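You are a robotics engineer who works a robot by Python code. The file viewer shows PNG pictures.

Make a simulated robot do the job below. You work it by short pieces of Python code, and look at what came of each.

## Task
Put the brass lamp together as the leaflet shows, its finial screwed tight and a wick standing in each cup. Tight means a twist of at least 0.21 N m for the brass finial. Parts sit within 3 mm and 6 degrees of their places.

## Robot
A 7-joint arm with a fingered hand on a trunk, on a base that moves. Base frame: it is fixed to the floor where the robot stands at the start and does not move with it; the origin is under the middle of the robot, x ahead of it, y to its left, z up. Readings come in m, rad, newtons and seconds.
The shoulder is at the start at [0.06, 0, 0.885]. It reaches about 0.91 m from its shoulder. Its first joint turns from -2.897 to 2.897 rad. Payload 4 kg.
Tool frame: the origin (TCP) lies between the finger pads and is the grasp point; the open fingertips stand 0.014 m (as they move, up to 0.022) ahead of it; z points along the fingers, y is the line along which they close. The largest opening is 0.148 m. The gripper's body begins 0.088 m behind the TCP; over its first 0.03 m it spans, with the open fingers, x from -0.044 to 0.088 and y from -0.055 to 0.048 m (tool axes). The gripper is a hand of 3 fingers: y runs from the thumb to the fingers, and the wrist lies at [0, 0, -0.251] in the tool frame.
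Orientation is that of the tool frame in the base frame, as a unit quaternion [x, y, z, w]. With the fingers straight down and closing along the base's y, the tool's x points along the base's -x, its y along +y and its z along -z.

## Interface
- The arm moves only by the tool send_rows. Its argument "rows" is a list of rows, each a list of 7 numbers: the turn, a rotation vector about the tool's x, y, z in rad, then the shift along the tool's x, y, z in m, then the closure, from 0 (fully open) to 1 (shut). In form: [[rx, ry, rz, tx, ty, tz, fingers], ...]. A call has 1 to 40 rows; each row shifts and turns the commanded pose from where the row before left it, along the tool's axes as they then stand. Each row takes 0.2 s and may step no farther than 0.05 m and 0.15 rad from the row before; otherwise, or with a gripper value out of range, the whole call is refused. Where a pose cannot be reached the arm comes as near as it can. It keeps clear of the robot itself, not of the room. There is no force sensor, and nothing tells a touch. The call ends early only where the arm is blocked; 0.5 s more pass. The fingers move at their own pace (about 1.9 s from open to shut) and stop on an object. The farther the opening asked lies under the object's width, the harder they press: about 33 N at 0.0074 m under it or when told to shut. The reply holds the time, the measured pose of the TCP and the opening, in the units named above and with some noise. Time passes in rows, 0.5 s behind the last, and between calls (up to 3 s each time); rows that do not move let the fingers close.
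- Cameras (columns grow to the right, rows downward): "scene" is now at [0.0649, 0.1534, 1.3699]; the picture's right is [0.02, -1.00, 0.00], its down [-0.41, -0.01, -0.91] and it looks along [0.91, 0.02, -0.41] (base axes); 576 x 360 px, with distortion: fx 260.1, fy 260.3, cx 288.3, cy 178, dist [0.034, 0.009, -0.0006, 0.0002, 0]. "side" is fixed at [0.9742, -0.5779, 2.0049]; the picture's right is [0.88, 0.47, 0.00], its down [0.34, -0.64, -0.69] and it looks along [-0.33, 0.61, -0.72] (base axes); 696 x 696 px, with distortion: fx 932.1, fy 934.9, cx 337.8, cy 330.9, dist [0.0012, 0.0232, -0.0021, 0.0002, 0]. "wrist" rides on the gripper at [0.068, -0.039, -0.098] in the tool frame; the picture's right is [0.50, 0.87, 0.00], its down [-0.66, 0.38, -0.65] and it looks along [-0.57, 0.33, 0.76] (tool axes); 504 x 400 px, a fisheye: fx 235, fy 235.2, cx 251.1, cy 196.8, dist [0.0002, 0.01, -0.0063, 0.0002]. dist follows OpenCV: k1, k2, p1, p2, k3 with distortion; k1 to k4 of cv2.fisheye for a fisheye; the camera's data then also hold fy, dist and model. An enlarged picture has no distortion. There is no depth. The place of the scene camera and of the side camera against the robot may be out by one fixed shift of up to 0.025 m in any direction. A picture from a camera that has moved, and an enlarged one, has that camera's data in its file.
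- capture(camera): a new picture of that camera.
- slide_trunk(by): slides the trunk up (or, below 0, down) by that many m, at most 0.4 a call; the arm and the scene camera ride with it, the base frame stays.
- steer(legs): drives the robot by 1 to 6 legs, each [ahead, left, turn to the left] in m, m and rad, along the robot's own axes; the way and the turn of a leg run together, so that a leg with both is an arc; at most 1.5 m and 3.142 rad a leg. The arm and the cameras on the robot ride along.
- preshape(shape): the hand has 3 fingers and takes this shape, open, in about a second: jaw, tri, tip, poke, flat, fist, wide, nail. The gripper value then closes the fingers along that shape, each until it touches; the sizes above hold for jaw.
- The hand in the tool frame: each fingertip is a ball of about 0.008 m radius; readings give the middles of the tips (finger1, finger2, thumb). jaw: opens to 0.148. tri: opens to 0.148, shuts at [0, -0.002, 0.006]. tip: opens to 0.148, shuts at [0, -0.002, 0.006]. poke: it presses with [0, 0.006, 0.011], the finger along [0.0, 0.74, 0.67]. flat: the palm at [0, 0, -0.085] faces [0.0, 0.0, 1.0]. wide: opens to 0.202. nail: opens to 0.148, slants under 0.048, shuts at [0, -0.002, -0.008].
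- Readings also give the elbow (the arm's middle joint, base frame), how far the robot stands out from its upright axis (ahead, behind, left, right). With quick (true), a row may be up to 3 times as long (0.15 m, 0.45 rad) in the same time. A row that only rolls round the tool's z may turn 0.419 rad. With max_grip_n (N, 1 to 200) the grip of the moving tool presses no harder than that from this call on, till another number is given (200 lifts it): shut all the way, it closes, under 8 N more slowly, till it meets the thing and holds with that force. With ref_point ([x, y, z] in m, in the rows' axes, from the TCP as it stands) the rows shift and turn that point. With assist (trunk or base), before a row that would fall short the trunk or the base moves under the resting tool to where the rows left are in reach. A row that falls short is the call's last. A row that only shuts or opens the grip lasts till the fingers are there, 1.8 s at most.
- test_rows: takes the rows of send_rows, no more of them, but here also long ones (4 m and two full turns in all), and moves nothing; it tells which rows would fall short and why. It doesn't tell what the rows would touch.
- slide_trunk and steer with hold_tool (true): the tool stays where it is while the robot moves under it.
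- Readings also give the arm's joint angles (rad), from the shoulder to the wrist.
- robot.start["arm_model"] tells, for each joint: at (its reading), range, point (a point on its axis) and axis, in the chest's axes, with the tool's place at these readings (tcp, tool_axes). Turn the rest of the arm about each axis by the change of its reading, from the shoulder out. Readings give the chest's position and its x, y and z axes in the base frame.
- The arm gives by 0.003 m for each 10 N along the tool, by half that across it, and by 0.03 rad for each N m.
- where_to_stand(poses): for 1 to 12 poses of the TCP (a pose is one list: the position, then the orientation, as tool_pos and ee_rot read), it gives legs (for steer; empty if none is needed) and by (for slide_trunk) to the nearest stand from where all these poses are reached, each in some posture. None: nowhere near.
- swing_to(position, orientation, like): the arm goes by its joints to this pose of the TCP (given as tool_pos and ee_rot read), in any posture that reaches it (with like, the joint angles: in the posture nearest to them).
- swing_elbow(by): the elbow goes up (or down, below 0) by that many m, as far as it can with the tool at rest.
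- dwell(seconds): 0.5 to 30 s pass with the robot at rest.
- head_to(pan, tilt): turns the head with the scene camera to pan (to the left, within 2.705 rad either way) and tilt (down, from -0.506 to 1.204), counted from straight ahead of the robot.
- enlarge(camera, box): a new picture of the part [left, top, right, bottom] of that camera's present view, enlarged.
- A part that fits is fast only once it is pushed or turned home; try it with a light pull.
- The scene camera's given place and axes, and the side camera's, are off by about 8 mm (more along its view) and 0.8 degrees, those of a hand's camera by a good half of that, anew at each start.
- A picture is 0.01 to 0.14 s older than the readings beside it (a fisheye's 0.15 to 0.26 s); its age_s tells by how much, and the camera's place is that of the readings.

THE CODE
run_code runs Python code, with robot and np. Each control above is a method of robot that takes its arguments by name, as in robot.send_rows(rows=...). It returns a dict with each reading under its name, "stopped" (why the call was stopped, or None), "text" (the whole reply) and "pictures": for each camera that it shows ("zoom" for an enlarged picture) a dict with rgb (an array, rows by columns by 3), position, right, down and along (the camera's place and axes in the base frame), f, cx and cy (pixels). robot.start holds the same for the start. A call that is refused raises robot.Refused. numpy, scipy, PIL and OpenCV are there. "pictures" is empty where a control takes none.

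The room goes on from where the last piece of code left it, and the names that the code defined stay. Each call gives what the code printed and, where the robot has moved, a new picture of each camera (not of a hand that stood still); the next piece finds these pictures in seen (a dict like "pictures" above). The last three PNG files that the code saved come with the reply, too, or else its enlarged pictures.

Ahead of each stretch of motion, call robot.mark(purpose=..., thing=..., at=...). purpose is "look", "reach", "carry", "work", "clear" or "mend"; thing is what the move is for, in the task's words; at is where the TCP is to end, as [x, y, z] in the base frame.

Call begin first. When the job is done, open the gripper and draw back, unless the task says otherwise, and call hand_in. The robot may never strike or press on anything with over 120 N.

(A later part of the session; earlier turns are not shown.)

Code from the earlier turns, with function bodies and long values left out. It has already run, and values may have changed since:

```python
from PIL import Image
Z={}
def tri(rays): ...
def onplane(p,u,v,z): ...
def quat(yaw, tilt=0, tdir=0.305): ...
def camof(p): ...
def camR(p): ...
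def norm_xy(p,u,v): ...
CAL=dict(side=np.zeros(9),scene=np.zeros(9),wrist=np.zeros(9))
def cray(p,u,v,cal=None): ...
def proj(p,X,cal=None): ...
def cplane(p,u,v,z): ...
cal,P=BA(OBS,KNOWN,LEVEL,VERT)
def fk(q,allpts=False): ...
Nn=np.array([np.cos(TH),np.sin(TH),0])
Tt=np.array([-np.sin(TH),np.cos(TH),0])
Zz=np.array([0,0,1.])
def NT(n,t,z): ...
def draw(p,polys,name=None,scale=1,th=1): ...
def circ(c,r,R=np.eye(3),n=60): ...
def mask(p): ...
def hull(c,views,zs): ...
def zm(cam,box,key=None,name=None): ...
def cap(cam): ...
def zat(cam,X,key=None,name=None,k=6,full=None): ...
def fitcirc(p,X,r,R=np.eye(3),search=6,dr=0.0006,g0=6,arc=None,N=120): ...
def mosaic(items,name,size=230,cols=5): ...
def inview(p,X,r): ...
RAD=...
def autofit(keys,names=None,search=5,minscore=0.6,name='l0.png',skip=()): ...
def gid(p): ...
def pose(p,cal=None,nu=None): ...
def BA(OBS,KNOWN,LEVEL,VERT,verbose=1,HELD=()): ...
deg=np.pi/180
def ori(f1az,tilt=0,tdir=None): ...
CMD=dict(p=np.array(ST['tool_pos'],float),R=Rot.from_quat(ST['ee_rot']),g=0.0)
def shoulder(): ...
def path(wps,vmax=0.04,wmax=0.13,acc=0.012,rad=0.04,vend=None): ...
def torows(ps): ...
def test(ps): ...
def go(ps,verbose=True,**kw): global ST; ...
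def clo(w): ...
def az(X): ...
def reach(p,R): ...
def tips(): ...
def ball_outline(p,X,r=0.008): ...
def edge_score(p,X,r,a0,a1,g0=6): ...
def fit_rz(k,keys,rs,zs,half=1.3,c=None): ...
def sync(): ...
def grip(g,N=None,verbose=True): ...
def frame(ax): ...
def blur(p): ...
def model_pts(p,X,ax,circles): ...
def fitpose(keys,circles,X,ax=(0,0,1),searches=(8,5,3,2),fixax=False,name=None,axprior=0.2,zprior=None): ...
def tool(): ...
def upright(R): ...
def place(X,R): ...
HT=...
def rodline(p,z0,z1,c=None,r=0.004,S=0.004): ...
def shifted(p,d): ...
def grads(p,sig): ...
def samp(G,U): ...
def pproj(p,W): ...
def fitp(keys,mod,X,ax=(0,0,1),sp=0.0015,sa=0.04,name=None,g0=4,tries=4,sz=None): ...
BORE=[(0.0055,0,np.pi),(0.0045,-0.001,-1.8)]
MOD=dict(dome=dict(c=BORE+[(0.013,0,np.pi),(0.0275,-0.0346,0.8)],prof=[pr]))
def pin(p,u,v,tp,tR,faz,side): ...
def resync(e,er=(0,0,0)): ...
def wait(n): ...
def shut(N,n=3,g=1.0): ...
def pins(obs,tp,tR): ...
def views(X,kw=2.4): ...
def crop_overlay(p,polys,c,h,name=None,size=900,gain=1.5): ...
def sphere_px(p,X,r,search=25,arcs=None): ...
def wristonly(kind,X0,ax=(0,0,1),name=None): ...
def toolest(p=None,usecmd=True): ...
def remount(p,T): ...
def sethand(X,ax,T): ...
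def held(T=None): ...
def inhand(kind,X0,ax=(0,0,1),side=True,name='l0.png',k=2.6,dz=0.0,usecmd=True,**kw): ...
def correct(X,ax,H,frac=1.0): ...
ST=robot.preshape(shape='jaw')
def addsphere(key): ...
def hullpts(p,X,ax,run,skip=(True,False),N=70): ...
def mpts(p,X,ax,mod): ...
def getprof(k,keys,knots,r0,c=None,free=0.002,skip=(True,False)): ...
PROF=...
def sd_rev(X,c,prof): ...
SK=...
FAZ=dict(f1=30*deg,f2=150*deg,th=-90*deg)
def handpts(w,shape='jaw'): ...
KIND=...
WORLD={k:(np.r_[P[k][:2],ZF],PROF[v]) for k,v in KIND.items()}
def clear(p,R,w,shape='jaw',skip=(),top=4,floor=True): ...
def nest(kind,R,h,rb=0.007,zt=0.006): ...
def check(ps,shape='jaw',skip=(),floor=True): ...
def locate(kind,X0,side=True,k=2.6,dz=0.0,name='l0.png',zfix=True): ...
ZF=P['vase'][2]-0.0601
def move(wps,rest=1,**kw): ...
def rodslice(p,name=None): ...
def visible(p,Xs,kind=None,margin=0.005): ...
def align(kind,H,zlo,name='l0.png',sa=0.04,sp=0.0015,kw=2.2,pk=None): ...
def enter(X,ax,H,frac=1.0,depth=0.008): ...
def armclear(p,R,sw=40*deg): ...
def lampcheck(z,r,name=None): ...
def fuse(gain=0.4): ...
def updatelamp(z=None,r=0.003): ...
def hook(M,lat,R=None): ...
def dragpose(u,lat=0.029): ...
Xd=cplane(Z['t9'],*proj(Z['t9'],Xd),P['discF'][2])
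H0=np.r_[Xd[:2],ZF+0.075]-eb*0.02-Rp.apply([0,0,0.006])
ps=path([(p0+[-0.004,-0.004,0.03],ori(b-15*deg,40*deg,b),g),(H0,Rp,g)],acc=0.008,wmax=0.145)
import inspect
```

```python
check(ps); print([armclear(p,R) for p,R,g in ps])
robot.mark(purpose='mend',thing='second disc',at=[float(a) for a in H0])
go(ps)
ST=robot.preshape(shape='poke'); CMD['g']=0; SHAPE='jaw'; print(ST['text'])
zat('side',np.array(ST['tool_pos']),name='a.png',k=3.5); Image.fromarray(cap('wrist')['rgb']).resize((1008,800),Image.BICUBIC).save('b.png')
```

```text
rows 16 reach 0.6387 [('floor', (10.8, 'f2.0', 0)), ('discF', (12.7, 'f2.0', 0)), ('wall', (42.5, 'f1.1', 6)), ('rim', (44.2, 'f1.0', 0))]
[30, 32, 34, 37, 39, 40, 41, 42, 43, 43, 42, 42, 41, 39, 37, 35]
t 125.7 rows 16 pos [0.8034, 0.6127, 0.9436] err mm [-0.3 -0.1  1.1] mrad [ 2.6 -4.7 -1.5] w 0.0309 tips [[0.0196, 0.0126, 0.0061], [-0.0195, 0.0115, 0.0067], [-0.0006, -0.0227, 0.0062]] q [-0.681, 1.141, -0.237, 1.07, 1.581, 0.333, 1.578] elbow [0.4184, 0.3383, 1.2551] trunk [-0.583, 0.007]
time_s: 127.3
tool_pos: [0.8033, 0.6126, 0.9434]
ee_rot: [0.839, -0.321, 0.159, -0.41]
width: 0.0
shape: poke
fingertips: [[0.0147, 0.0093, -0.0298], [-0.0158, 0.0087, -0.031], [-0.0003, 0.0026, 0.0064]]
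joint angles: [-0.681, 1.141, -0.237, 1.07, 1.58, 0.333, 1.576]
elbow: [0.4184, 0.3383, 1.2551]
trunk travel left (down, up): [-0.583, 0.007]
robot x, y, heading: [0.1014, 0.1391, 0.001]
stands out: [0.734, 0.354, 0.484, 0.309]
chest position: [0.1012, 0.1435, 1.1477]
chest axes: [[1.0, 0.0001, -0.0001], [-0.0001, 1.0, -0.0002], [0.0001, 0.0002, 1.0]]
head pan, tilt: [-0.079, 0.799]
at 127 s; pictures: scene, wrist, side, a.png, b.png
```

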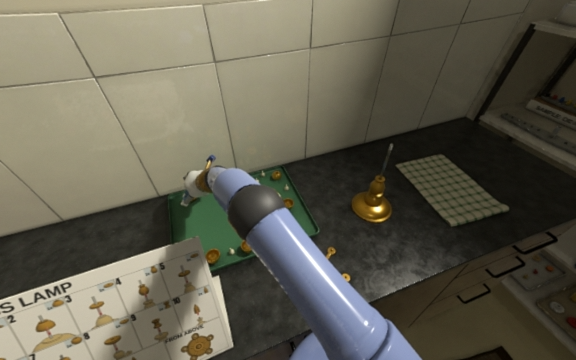

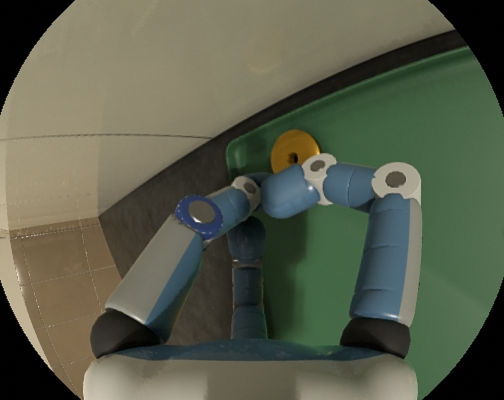

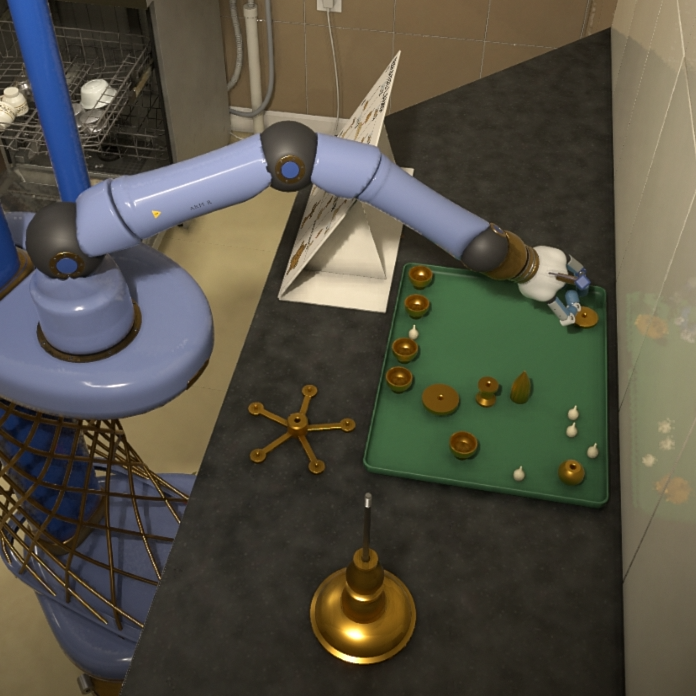

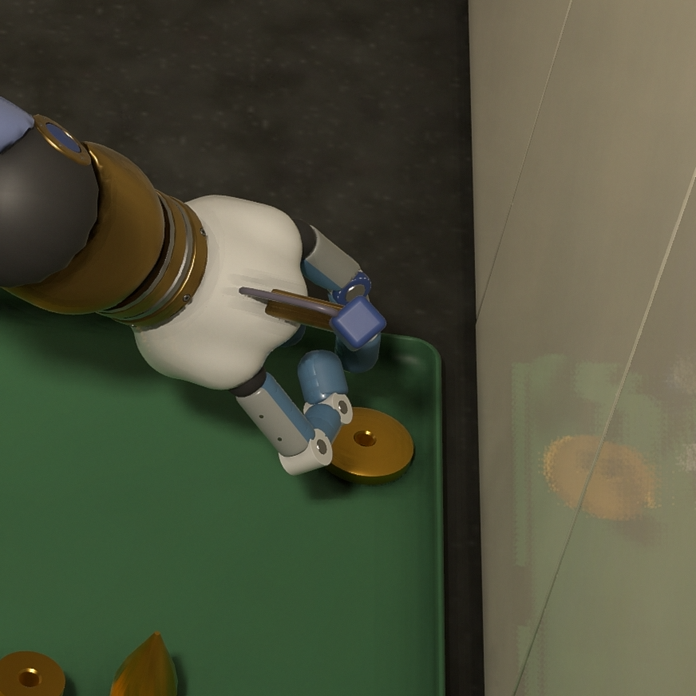

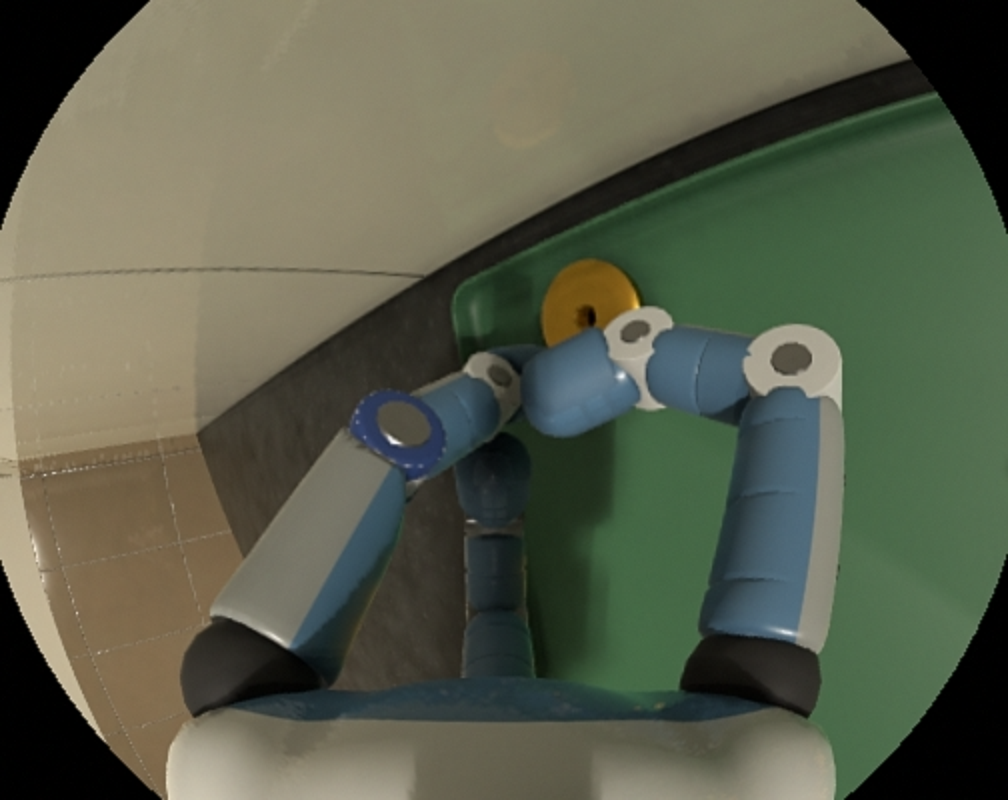

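```python
s=zat('side',Xd,'vs',k=6); c,rr,sc_,E=fitcirc(s,Xd,0.0055,search=12,dr=0); Xb=cplane(s,*c,Xd[2]); print(Xb,sc_)
_hp=handpts
def handpts(w,shape='jaw'):
    if shape!='poke': return _hp(w,shape)
    H,lab=_hp(0,'jaw'); keep=[i for i,l in enumerate(lab) if l in('palm','wrist','cam')]; out=[list(H[i]) for i in keep]; lb=[lab[i] for i in keep]
    for n,a in FAZ.items():
        ch=np.array([[-0.0026,0.0064],[0.014,-0.008],[0.030,-0.036],[0.033,-0.085]]) if abs(a+np.pi/2)<0.01 else np.array([[0.0175,-0.030],[0.037,-0.025],[0.066,-0.045],[0.033,-0.085]])
        for i in range(3):
            for u in np.linspace(0,1,6):
                q=ch[i]*(1-u)+ch[i+1]*u; out.append([q[0]*np.cos(a),q[0]*np.sin(a),q[1],0.008+0.003*u if i==0 else 0.012]); lb.append(n+'.%d'%i)
    return np.array(out),lb
print(FAZ)
H,lab=handpts(0,'poke'); T=toolest(); Xs=T[0]+T[1].apply(H[:,:3])
pol=[(Xs[[i for i,l in enumerate(lab) if l.startswith(n)]],(255,0,255)) for n in FAZ]
crop_overlay(Z['vs'],pol+[(circ(Xb,0.0055),(0,255,255))],np.array([348,348]),348,'a.png',size=800)
w=cap('wrist'); crop_overlay(w,pol+[(circ(Xb,0.0055),(0,255,255))],np.array([252,200]),200,'b.png',size=800)
TIP=np.array([0,0.0022,0.0063])
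def pk(Xt,tl,b=48*deg):
    R=ori(b-120*deg,tl,b); return np.array(Xt)-R.apply(TIP),R,0.0
Dt=NT(0.795,0.275,Xd[2]); ud=(Dt-Xb)/np.linalg.norm(Dt-Xb); print(Dt,ud,np.linalg.norm(Dt-Xb))
for f,tl in [(0,50),(0.25,48),(0.5,46),(0.75,45),(1,44)]:
    p,R,g=pk(Xb+(Dt-Xb)*f+ud*0.002+[0,0,0.006],tl*deg); print(f,round(reach(p,R),3),armclear(p,R),clear(p,R,0,'poke',skip=('discF',)))
```

```text
[0.8203 0.631  0.8736] 0.6847259263282904
{'f1': 0.5235987755982988, 'f2': 2.6179938779914944, 'th': -1.5707963267948966}
[0.6807 0.4943 0.8736] [-0.7145 -0.6997  0.    ] 0.1953636486991981
0 0.635 23 [('floor', 7.5, 'th.0'), ('rim', 25.8, 'th.0'), ('wall', 40.4, 'th.1'), ('fin', 84.8, 'palm')]
0.25 0.593 19 [('floor', 7.5, 'th.0'), ('rim', 66.2, 'f2.1'), ('fin', 71.6, 'palm'), ('spool', 79.5, 'palm')]
0.5 0.551 25 [('floor', 7.5, 'th.0'), ('fin', 45.0, 'f1.1'), ('spool', 62.1, 'palm'), ('cupB', 72.1, 'palm')]
0.75 0.506 37 [('floor', 7.5, 'th.0'), ('spool', 36.2, 'f1.1'), ('cupB', 43.1, 'f2.1'), ('fin', 45.4, 'f1.1')]
1 0.462 53 [('floor', 7.5, 'th.0'), ('cupB', 10.9, 'f2.1'), ('w5', 23.5, 'f2.2'), ('cupC', 26.3, 'palm')]
at 127 s; pictures: a.png, b.png
```

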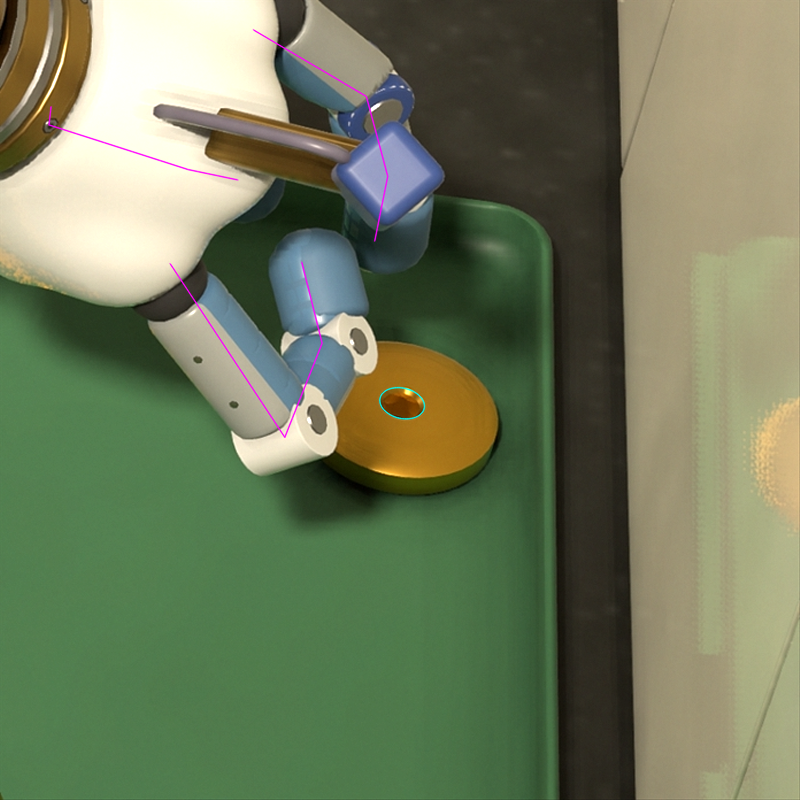

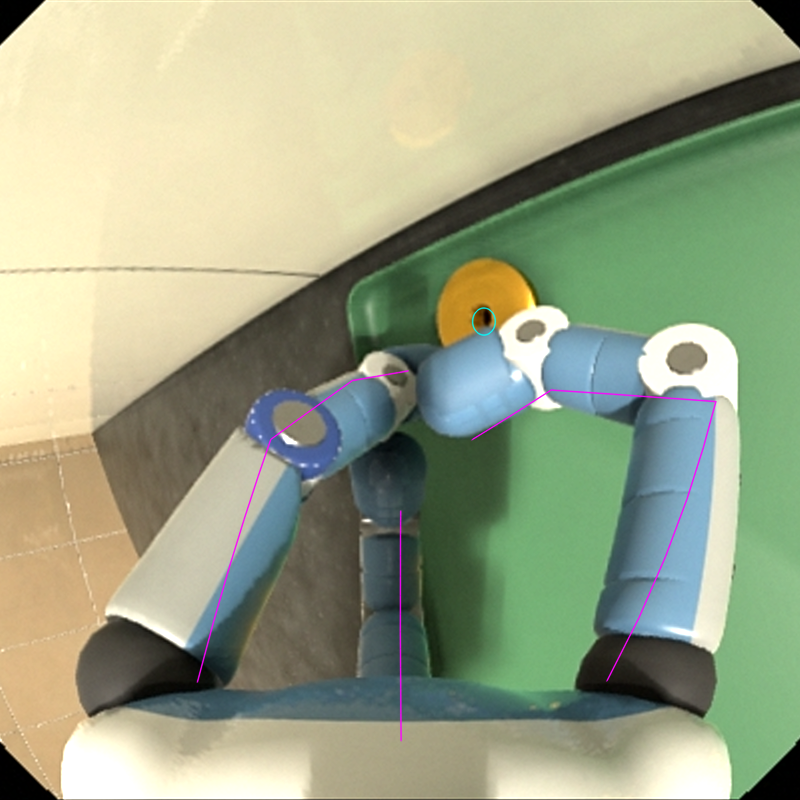

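```python
X1=Xb+ud*0.002
a=pk(X1+[0,0,0.025],51*deg); b=pk(X1+[0,0,0.0058],51*deg)
ps=path([a,b+(0.006,)],vmax=0.025,acc=0.008,rad=0.015); ps+=[ps[-1]]
check(ps,'poke',skip=('discF',)); print([armclear(p,R) for p,R,g in ps]); test(ps)
robot.mark(purpose='reach',thing='second disc',at=[float(x) for x in b[0]])
go(ps)
s=zat('side',Xd,'vs',k=6); crop_overlay(s,[(circ(Xb-[0,0,0.0024],0.024),(0,255,255))],np.array([348,348]),250,'a.png',size=800)
print(tips())
```

```text
rows 8 reach 0.6332 [('floor', (7.3, 'th.0', 6)), ('rim', (25.8, 'th.0', 6)), ('wall', (40.8, 'th.1', 4)), ('fin', (83.4, 'palm', 6))]
[32, 27, 23, 22, 22, 22, 22, 22]
every row is in reach
fingertips at the last pose, as now bent (base frame): [[0.809, 0.594, 0.898], [0.785, 0.615, 0.899], [0.819, 0.628, 0.881]]
t 129.2 rows 8 pos [0.817, 0.6259, 0.886] err mm [ 0.5 -1.   0.9] mrad [ 4.2 -3.5 -4.4] w 0.0 tips [[0.017, 0.0101, -0.0315], [-0.0167, 0.0092, -0.0324], [-0.0003, -0.0002, 0.0064]] q [-0.682, 1.34, -0.276, 0.84, 1.475, 0.335, 1.756] elbow [0.4294, 0.347, 1.1891] trunk [-0.583, 0.007]
[[0.8088 0.5916 0.8978]
 [0.7838 0.6142 0.8991]
 [0.8202 0.6299 0.8822]]
at 129 s; pictures: scene, wrist, side, a.png
```

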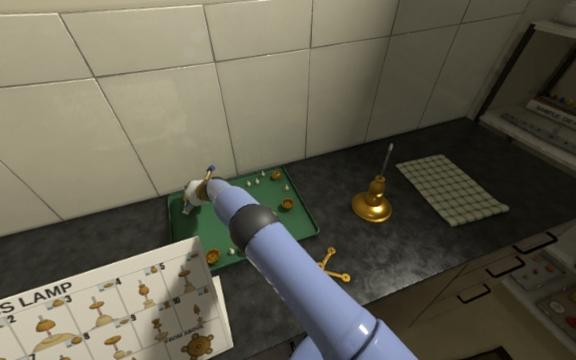

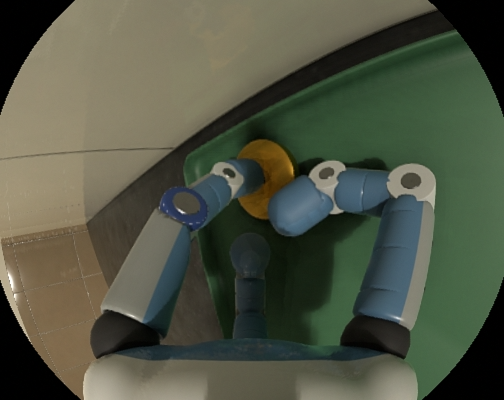

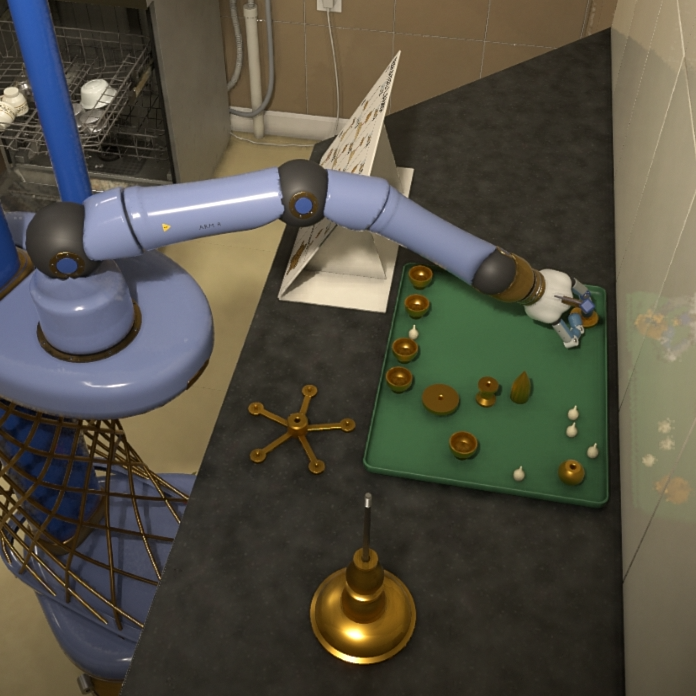

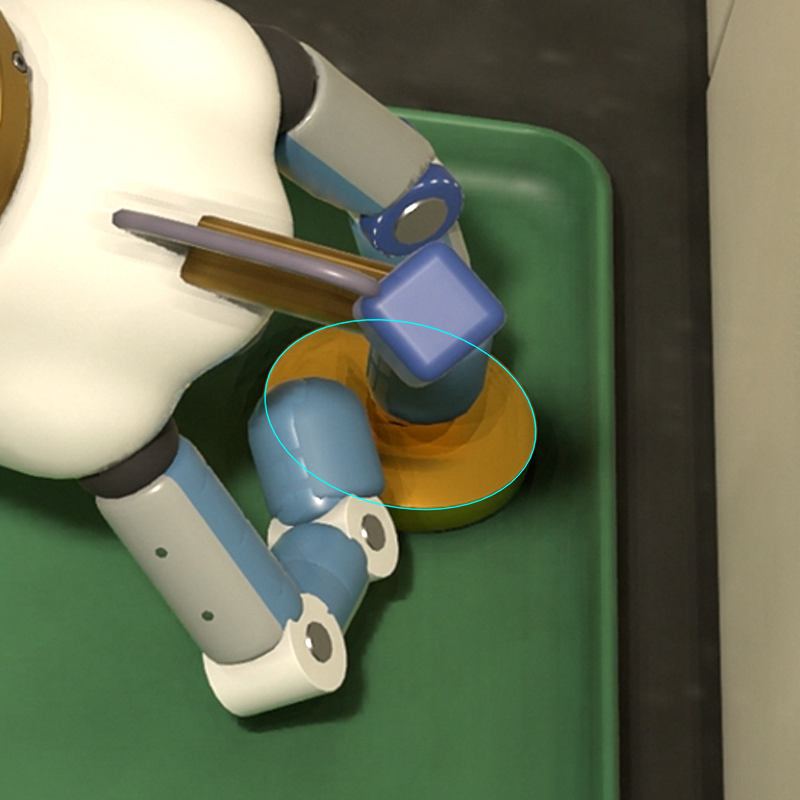

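```python
TIP=np.array([0,0.0,0.0063])
zt=Xb[2]+0.0052
X1=np.r_[(Xb+ud*0.003)[:2],zt]; X2=np.r_[(Xb+ud*0.028)[:2],zt]
a=pk(X1,51*deg); b=pk(X2,51*deg)
robot.mark(purpose='work',thing='second disc',at=[float(x) for x in b[0]])
move([a+(0.003,),b],vmax=0.008,acc=0.003,rad=0.001)
s=zat('side',Xd+ud*0.02,'vs',k=6); crop_overlay(s,[(circ(Xb-[0,0,0.0024],0.024),(0,255,255)),(circ(Xb+ud*0.025-[0,0,0.0024],0.024),(255,0,255))],np.array([348,348]),250,'a.png',size=800)
print(tips())
```

```text
t 130.7 rows 7 pos [0.7977, 0.6065, 0.8835] err mm [ 0.7 -1.2  0.7] mrad [ 4.8 -1.8 -3.6] w 0.0 tips [[0.017, 0.0101, -0.0315], [-0.0167, 0.0092, -0.0324], [-0.0003, -0.0002, 0.0064]] q [-0.653, 1.241, -0.18, 1.051, 1.766, 0.297, 1.354] elbow [0.4257, 0.3349, 1.2245] trunk [-0.583, 0.007]
[[0.7896 0.5722 0.8953]
 [0.7645 0.5947 0.8966]
 [0.8009 0.6105 0.8797]]
at 131 s; pictures: scene, wrist, side, a.png
```

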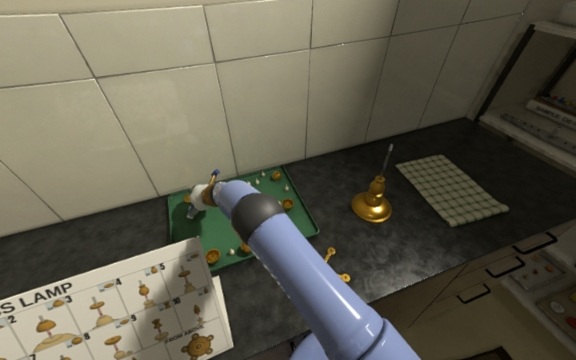

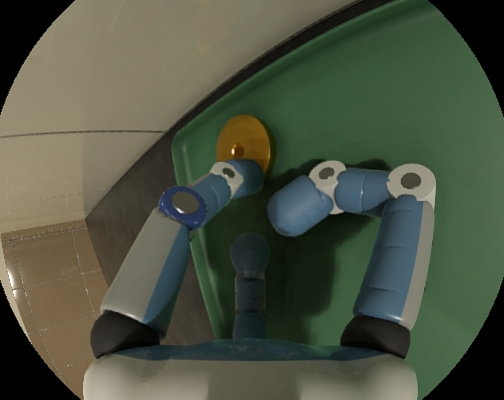

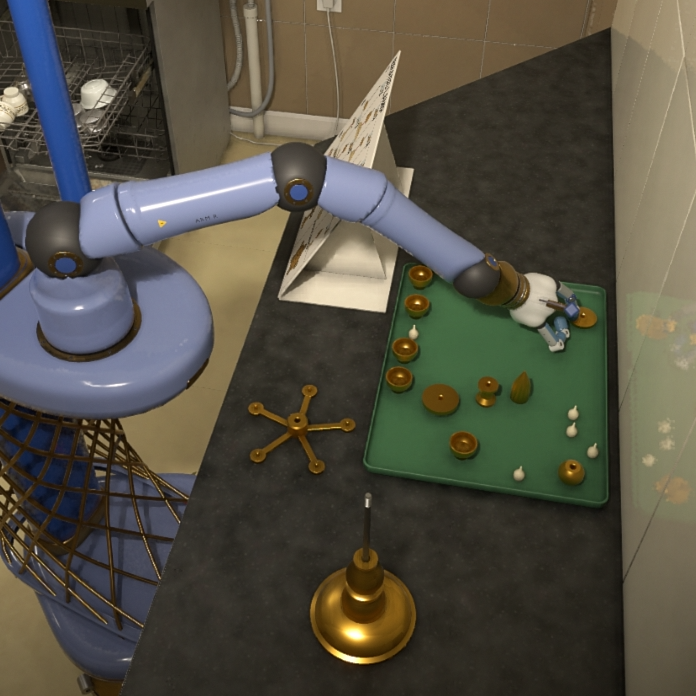

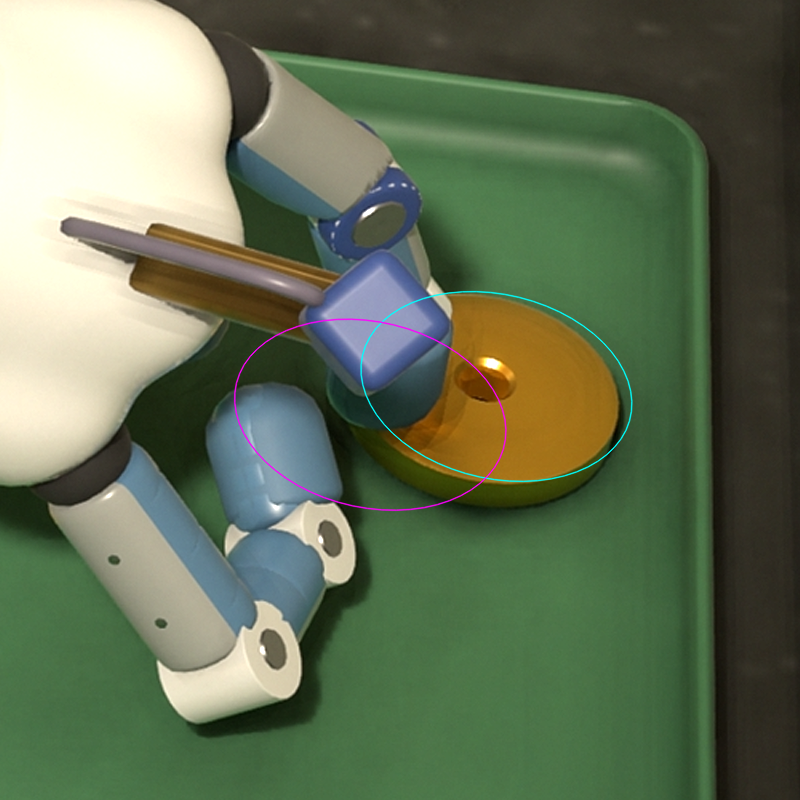

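```python
s=Z['vs']; w=cap('wrist'); T=toolest(w); w=remount(w,T)
un=lambda u,v:((u-400)/1.6+348,(v-400)/1.6+348)
for nm,a,b in [('DIP',(329,539),(328,173)),('PIP',(273,649),(412,182)),('thPIP',(380,226),(183.5,207))]:
    x,e=tri([cray(s,*un(*a)),cray(w,*b)]); q=T[1].inv().apply(x-T[0]); an=30*deg if nm!='thPIP' else -90*deg
    print(nm,x,np.array(e)*1e3,'tool',q,'r',q[0]*np.cos(an)+q[1]*np.sin(an),'lat',-q[0]*np.sin(an)+q[1]*np.cos(an))
c,rr,sc_,E=fitcirc(s,Xb+ud*0.0025,0.0055,search=12,dr=0); Xb2=cplane(s,*c,Xd[2]); print(Xb2,sc_,Xb2@Nn,Xb2@Tt)
pol=[(np.array([NT(n,t,z) for t in(0.3,0.43)]),col) for n,z,col in[(0.999,0.875,(255,0,255)),(0.999,ZF,(0,255,255)),(0.99,ZF,(255,255,0))]]
crop_overlay(s,pol,np.array([348,348]),250,'a.png',size=800)
zat('wrist',T[0],name='b.png',k=2.2)
```

```text
DIP [0.8088 0.5595 0.8917] [0.0848 0.0848] tool [ 0.0403  0.0117 -0.0266] r 0.04072592985016055 lat -0.010034069255243402
PIP [0.8087 0.527  0.8946] [0.1588 0.1588] tool [ 0.062   0.0246 -0.0472] r 0.06599357177642283 lat -0.00973657489119091
thPIP [0.7985 0.5911 0.9357] [0.7794 0.7794] tool [ 0.0114 -0.0329 -0.0412] r 0.03290711753424005 lat 0.011371376451128526
[0.8184 0.6289 0.8736] 0.6871121668791873 0.9659065389135744 0.36381241257541636
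at 131 s; pictures: a.png, b.png
```

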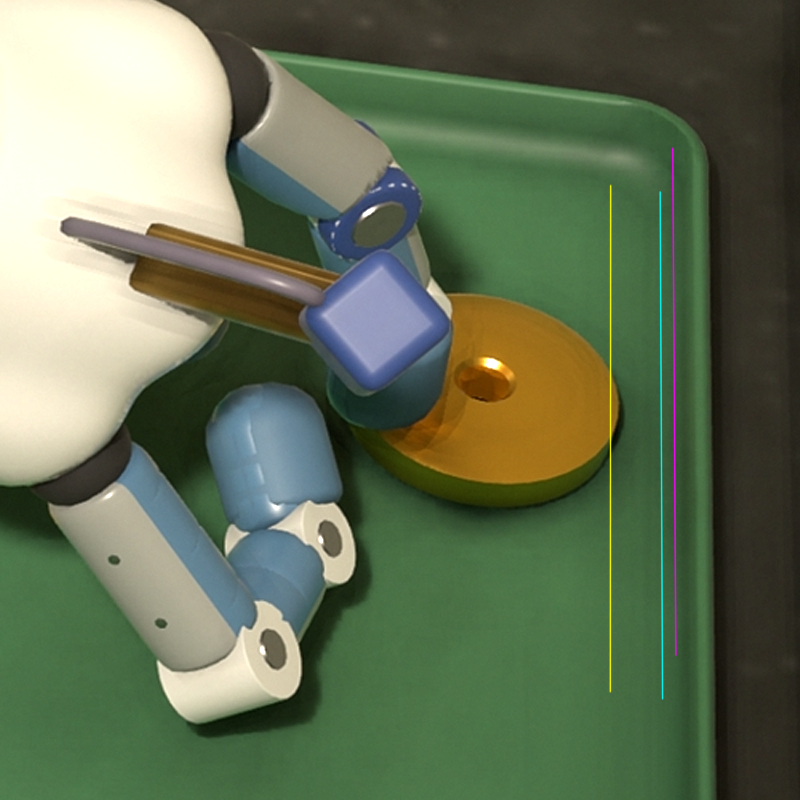

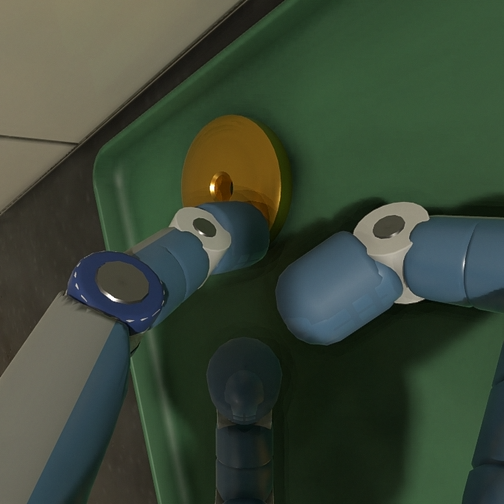

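```python
def handpts(w,shape='jaw'):
    if shape!='poke': return _hp(w,shape)
    H,lab=_hp(0,'jaw'); keep=[i for i,l in enumerate(lab) if l in('palm','wrist','cam')]; out=[list(H[i]) for i in keep]; lb=[lab[i] for i in keep]
    for n,a in FAZ.items():
        ch=np.array([[0.001,0.0068],[0.016,-0.009],[0.032,-0.040],[0.033,-0.085]]) if n=='th' else np.array([[0.0195,-0.030],[0.0407,-0.0266],[0.066,-0.047],[0.033,-0.085]])
        for i in range(3):
            for u in np.linspace(0,1,6):
                q=ch[i]*(1-u)+ch[i+1]*u; out.append([q[0]*np.cos(a),q[0]*np.sin(a),q[1],0.009 if i==0 else 0.010]); lb.append(n+'.%d'%i)
        for i in (1,2):
            for sg in(-1,1):
                for ph in np.linspace(0,2*np.pi,12,endpoint=False):
                    q=ch[i]+0.007*np.array([np.cos(ph),np.sin(ph)]); out.append([q[0]*np.cos(a)-sg*0.009*np.sin(a),q[0]*np.sin(a)+sg*0.009*np.cos(a),q[1],0.001]); lb.append(n+'.k%d'%i)
    return np.array(out),lb
HP_,LB_=handpts(0,'poke'); mth=np.array([l.startswith('th.0') for l in LB_])
def pk(Xt,tl,b=48*deg,roll=0):
    R=ori(b-120*deg+roll,tl,b); return np.array(Xt)-R.apply(TIP),R,0.0
Cd=np.r_[Xb2[:2],ZF]
res=[]
for ca in(58,62,66):
  for b in(42,46,50,54):
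    for roll in(-10,0,10):
      for tl in np.arange(48,60,0.5):
        Xt=Cd+[0.034*np.cos(ca*deg),0.034*np.sin(ca*deg),0.010]; p,R,g=pk(Xt,tl*deg,b*deg,roll*deg)
        if reach(p,R)<0.6595: break
      X=p+R.apply(HP_[:,:3]); d=sd_rev(X,Cd,PROF['disc'])-HP_[:,3]; fl=X[:,2]-ZF-HP_[:,3]; d[mth]=1; fl[mth]=1
      print(ca,b,roll,tl,'disc',round(d.min()*1e3,1),LB_[d.argmin()],'floor',round(fl.min()*1e3,1),LB_[fl.argmin()],'arm',armclear(p,R),'n',round(Xt@Nn,4))
```

```text
58 42 -10 51.0 disc -7.5 f1.1 floor -1.5 f1.k1 arm 28 n 0.9915
58 42 0 51.0 disc -3.4 f1.k1 floor 2.7 f1.k1 arm 28 n 0.9915
58 42 10 51.0 disc 1.1 f1.k1 floor -1.5 f2.k1 arm 28 n 0.9915
58 46 -10 52.0 disc -7.5 f1.1 floor -2.6 f1.k2 arm 37 n 0.9915
58 46 0 52.0 disc -3.6 f1.k1 floor 2.0 f1.k1 arm 37 n 0.9915
58 46 10 52.0 disc 1.2 f1.k1 floor -2.6 f2.k2 arm 37 n 0.9915
58 50 -10 54.0 disc -6.3 f1.1 floor -5.0 f1.k2 arm 46 n 0.9915
58 50 0 54.0 disc -2.3 f1.k1 floor 0.6 f1.k1 arm 46 n 0.9915
58 50 10 54.0 disc -0.8 f2.0 floor -5.0 f2.k2 arm 46 n 0.9915
58 54 -10 56.5 disc -6.2 f1.0 floor -7.9 f1.k2 arm 60 n 0.9915
58 54 0 56.5 disc -1.4 f1.k1 floor -1.1 f1.k1 arm 60 n 0.9915
58 54 10 56.5 disc -3.6 f2.0 floor -7.9 f2.k2 arm 60 n 0.9915
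62 42 -10 50.5 disc -7.5 f1.1 floor -1.2 f1.k1 arm 26 n 0.9899
62 42 0 50.5 disc -4.1 f1.k1 floor 3.0 f2.k1 arm 26 n 0.9899
62 42 10 50.5 disc 0.3 f1.k1 floor -1.2 f2.k1 arm 26 n 0.9899
62 46 -10 51.5 disc -7.9 f1.1 floor -2.0 f1.k2 arm 35 n 0.9899
62 46 0 51.5 disc -3.7 f1.k1 floor 2.3 f1.k1 arm 35 n 0.9899
62 46 10 51.5 disc 1.0 f1.k1 floor -2.0 f2.k2 arm 35 n 0.9899
62 50 -10 53.5 disc -8.2 f1.1 floor -4.4 f1.k2 arm 44 n 0.9899
62 50 0 53.5 disc -3.9 f1.k1 floor 0.9 f1.k1 arm 44 n 0.9899
62 50 10 53.5 disc 0.4 f1.k1 floor -4.4 f2.k2 arm 44 n 0.9899
62 54 -10 56.0 disc -7.4 f1.0 floor -7.3 f1.k2 arm 57 n 0.9899
62 54 0 56.0 disc -3.7 f1.k1 floor -0.8 f1.k1 arm 57 n 0.9899
62 54 10 56.0 disc -1.7 f2.0 floor -7.3 f2.k2 arm 57 n 0.9899
66 42 -10 50.0 disc -7.4 f1.1 floor -0.8 f1.k1 arm 25 n 0.9882
66 42 0 50.0 disc -4.8 f1.k1 floor 3.4 f2.k1 arm 25 n 0.9882
66 42 10 50.0 disc 0.2 f1.k1 floor -0.8 f2.k1 arm 25 n 0.9882
66 46 -10 51.0 disc -7.9 f1.1 floor -1.5 f1.k1 arm 33 n 0.9882
66 46 0 51.0 disc -3.8 f1.k1 floor 2.7 f1.k1 arm 33 n 0.9882
66 46 10 51.0 disc 0.0 f1.k1 floor -1.5 f2.k1 arm 33 n 0.9882
66 50 -10 52.5 disc -8.6 f1.1 floor -3.2 f1.k2 arm 43 n 0.9882
66 50 0 52.5 disc -4.3 f1.k1 floor 1.6 f1.k1 arm 43 n 0.9882
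66 50 10 52.5 disc 0.4 f1.k1 floor -3.2 f2.k2 arm 43 n 0.9882
66 54 -10 55.0 disc -8.4 f1.1 floor -6.1 f1.k2 arm 55 n 0.9882
66 54 0 55.0 disc -3.6 f1.1 floor -0.1 f2.k1 arm 55 n 0.9882
66 54 10 55.0 disc -0.1 f1.k1 floor -6.1 f2.k2 arm 55 n 0.9882
at 131 s; pictures: none, as the robot has not moved
```

```python
ca=61*deg
Xt=Cd+[0.034*np.cos(ca),0.034*np.sin(ca),0.0098]
Xn=CMD['p']+CMD['R'].apply(TIP)
a=pk(Xn+[0.002,0.003,0.016],51*deg,47*deg,1*deg); b=pk(Xt+[0,0,0.024],50.5*deg,43*deg,7*deg); c=pk(Xt,50.8*deg,43*deg,7*deg)
ps=path([a,b,c+(0.007,)],vmax=0.02,acc=0.008,rad=0.012); ps+=[ps[-1]]
WORLD['discF']=(Cd,PROF['disc'])
for p,R,g in ps: print(round(reach(p,R),4),armclear(p,R),clear(p,R,0,'poke'))
test(ps)
```

```text
0.6069 17 [('discF', 5.3, 'th.0'), ('floor', 13.7, 'th.0'), ('rim', 46.5, 'th.0'), ('wall', 63.9, 'th.k1')]
0.6118 16 [('discF', 12.7, 'th.0'), ('floor', 22.7, 'th.0'), ('rim', 43.4, 'th.0'), ('wall', 57.9, 'th.0')]
0.6285 12 [('discF', 13.5, 'th.0'), ('floor', 23.5, 'f2.k1'), ('rim', 30.4, 'th.0'), ('wall', 42.9, 'th.0')]
0.6447 13 [('discF', 16.0, 'th.0'), ('rim', 20.0, 'th.0'), ('floor', 23.7, 'f2.k1'), ('wall', 28.5, 'th.0')]
0.6536 18 [('rim', 14.3, 'th.0'), ('discF', 16.4, 'th.0'), ('wall', 21.0, 'th.0'), ('floor', 21.6, 'f2.k1')]
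0.6565 21 [('rim', 9.8, 'th.0'), ('discF', 13.8, 'th.0'), ('floor', 17.6, 'f2.k1'), ('wall', 18.8, 'th.0')]
0.6578 24 [('rim', 4.7, 'th.0'), ('discF', 9.1, 'th.0'), ('floor', 11.6, 'f2.k1'), ('wall', 18.3, 'th.0')]
0.6586 26 [('rim', 0.6, 'th.0'), ('discF', 3.8, 'f1.k1'), ('floor', 4.9, 'f2.k1'), ('wall', 18.3, 'th.0')]
0.6593 29 [('discF', -1.4, 'f1.k1'), ('floor', -0.4, 'f2.k1'), ('rim', -0.2, 'th.0'), ('wall', 18.3, 'th.0')]
0.6593 29 [('discF', -1.4, 'f1.k1'), ('floor', -0.4, 'f2.k1'), ('rim', -0.2, 'th.0'), ('wall', 18.3, 'th.0')]
every row is in reach
fingertips at the last pose, as now bent (base frame): [[0.822, 0.621, 0.893], [0.798, 0.643, 0.89], [0.835, 0.657, 0.875]]
at 131 s; pictures: scene, wrist, side
```

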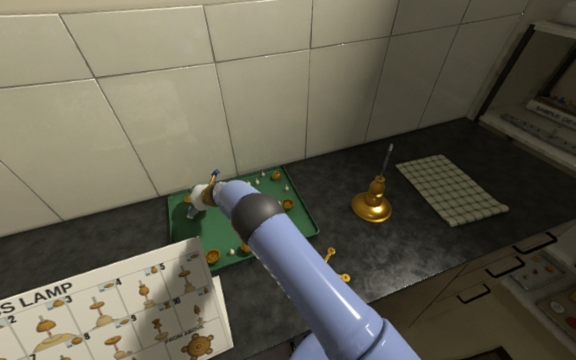

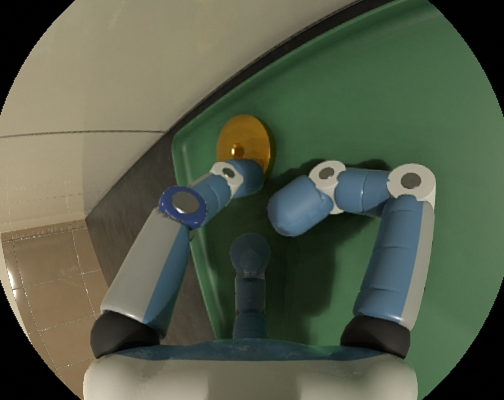

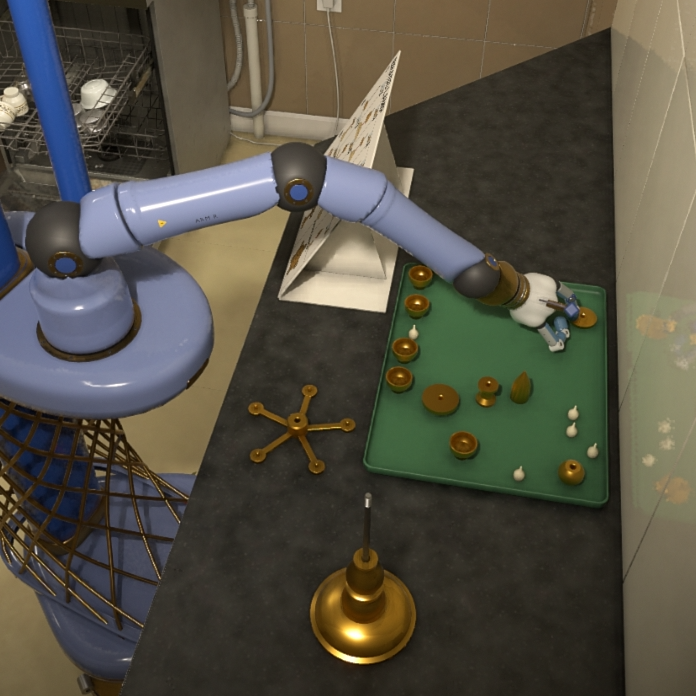

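```python
def swivel():
    S=shoulder();p,R=tool();W=p+R.apply([0,0,-0.251]);u=(W-S)/np.linalg.norm(W-S);l=np.cross(Zz,u);l/=np.linalg.norm(l);v=np.cross(u,l);e=np.array(ST['elbow'])-S
    return np.arctan2(e@l,e@v)
sw=swivel(); print(sw/deg,[armclear(p,R,sw) for p,R,g in ps])
a=pk(Xn+[0.002,0.003,0.016],50*deg,48*deg,1*deg); b=pk(Xt+[0,0,0.024],50.5*deg,44*deg,7*deg); c=pk(Xt+[0,0,0.0002],51*deg,43*deg,7*deg)
ps=path([a,b,c+(0.006,)],vmax=0.02,acc=0.008,rad=0.012); ps+=[ps[-1]]
cl=[armclear(p,R,sw) for p,R,g in ps]; print(cl)
if min(cl)>=12:
    robot.mark(purpose='mend',thing='second disc',at=[float(x) for x in c[0]])
    go(ps); print(tips(),swivel()/deg)
    s=zat('side',Xb2,'vs',k=6); crop_overlay(s,[(circ(Xb2-[0,0,0.0024],0.024),(0,255,255))],np.array([348,348]),250,'a.png',size=800)
    zat('wrist',CMD['p'],name='b.png',k=2.2)
```

```text
9.144942452296338 [58, 56, 48, 40, 36, 37, 38, 39, 41, 41]
[59, 59, 52, 43, 39, 39, 39, 39, 40, 40, 40]
t 133.3 rows 11 pos [0.8331, 0.6545, 0.8779] err mm [ 1.8 -0.8  0.2] mrad [ 1.9 -2.4  1.2] w 0.0 tips [[0.017, 0.0101, -0.0315], [-0.0167, 0.0092, -0.0324], [-0.0003, -0.0002, 0.0064]] q [-0.749, 1.555, -0.588, 0.463, 1.215, 0.387, 2.302] elbow [0.4227, 0.358, 1.1216] trunk [-0.583, 0.007]
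[[0.8239 0.6211 0.8915]
 [0.799  0.6438 0.8895]
 [0.8366 0.6582 0.874 ]] 35.8397689238199
at 133 s; pictures: scene, wrist, side, a.png, b.png
```

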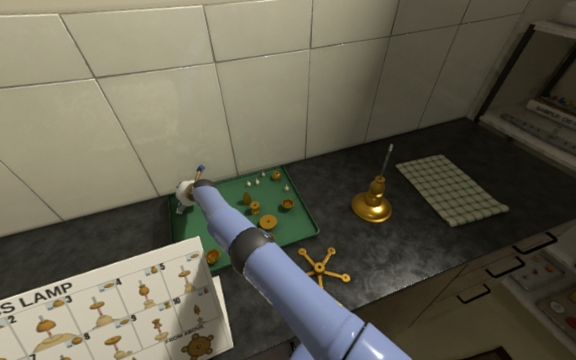

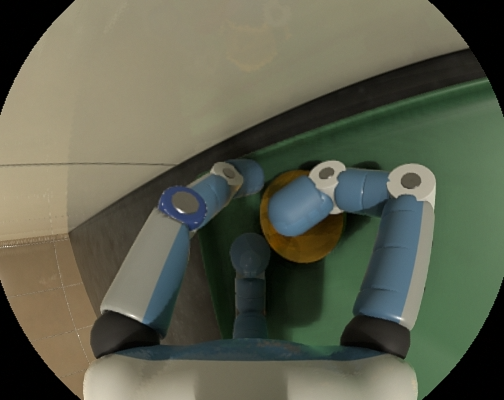

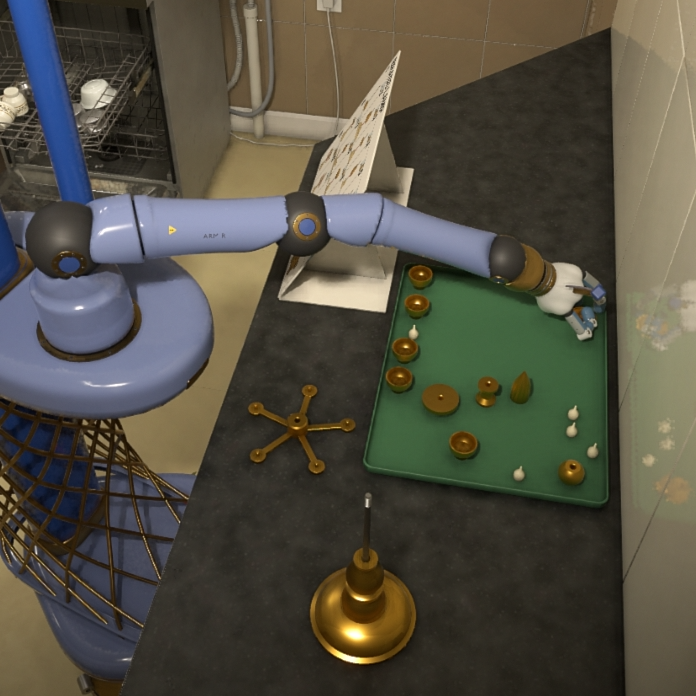

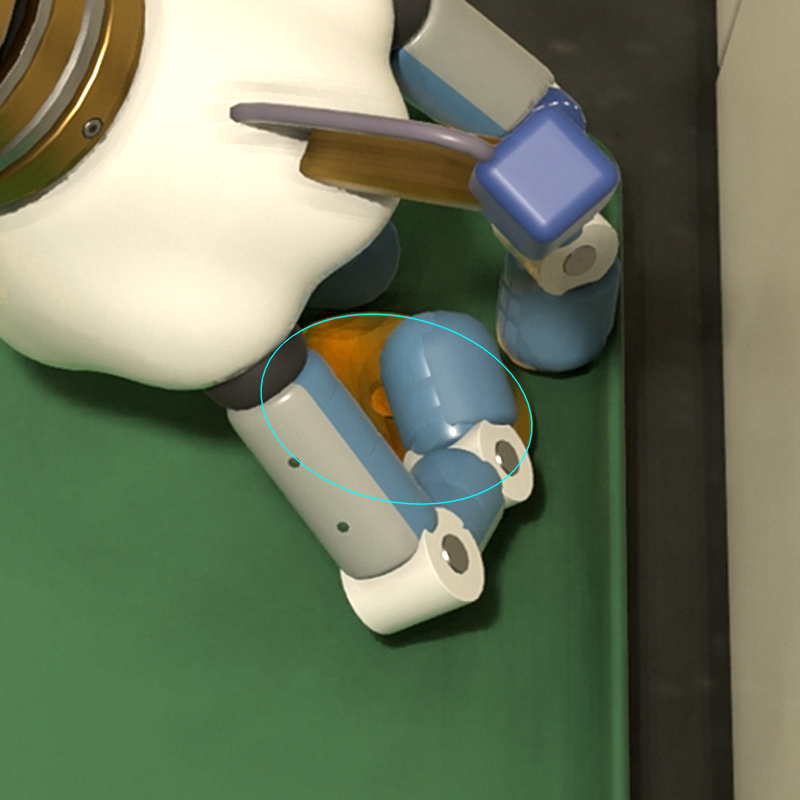

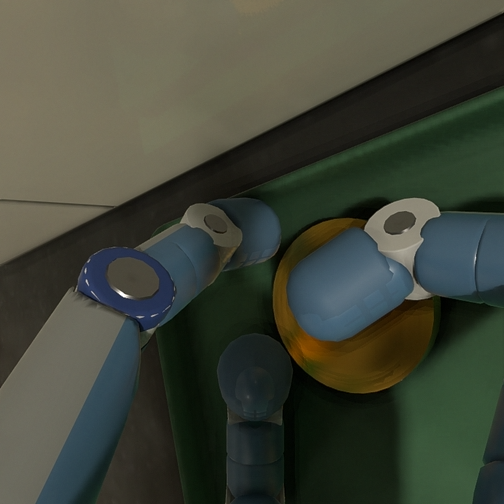

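```python
U2=lambda a:np.array([np.cos(a*deg),np.sin(a*deg),0])
Xn=CMD['p']+CMD['R'].apply(TIP)
X1=Xn-0.022*U2(69); X1[2]=ZF+0.0085; X2=X1-0.02*U2(48)
a=pk(X1,47*deg,44*deg,3*deg); b=pk(X2,46*deg,46*deg,0)
ps=path([a,b],vmax=0.008,acc=0.003,rad=0.008); ps+=[ps[-1]]
check(ps,'poke',skip=('discF',)); print([armclear(p,R,36*deg) for p,R,g in ps])
robot.mark(purpose='work',thing='second disc',at=[float(x) for x in b[0]])
go(ps); print(tips(),swivel()/deg)
def discfit(X0):
    w=zat('wrist',X0,'vw',k=2.4); w=remount(w,toolest(w)); s=zat('side',X0,'vs',k=6)
    X,ax=fitp([s,w],MOD['disc'],X0,sp=0.003,sa=1e-4,sz=0.0002,tries=5,name='a.png')
    tp=toolest(); tp=tp[0]+tp[1].apply(TIP); d=tp-X; print('disc n,t',round(X@Nn,4),round(X@Tt,4),'tip from disc',round(np.linalg.norm(d[:2])*1e3,1),'az',round(np.degrees(np.arctan2(d[1],d[0])),1),'to goal az',round(np.degrees(np.arctan2(*(X-Dt)[1::-1])),1),round(np.linalg.norm(X-Dt),4)); return X
Xp=X2-0.031*U2(48); Xp[2]=Xd[2]; Xq=discfit(Xp)
```

```text
rows 9 reach 0.6577 [('floor', (-0.1, 'th.0', 4)), ('rim', (1.4, 'th.0', 0)), ('wall', (19.9, 'th.0', 0)), ('fin', (84.8, 'palm', 7)), ('leaflet', (152.4, 'wrist', 1))]
[28, 26, 25, 25, 24, 23, 22, 22, 22]
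t 135.4 rows 9 pos [0.8115, 0.6182, 0.8774] err mm [ 1.  -1.8  0.7] mrad [-4.  -4.6 -5.3] w 0.0 tips [[0.017, 0.0101, -0.0315], [-0.0167, 0.0092, -0.0324], [-0.0003, -0.0002, 0.0064]] q [-0.749, 1.363, -0.435, 0.808, 1.304, 0.401, 2.08] elbow [0.4154, 0.3595, 1.1861] trunk [-0.583, 0.007]
[[0.8029 0.5851 0.8921]
 [0.7787 0.6087 0.8932]
 [0.8146 0.6218 0.8731]] 24.529340846620826
fit [0.7978 0.5978 0.8736] [ 0. -0.  1.] [0.493, 0.493, 0.493, 0.492, 0.492]
disc n,t 0.9371 0.34 tip from disc 29.5 az 56.3 to goal az 41.5 0.1563
at 135 s; pictures: scene, wrist, side, a.png
```

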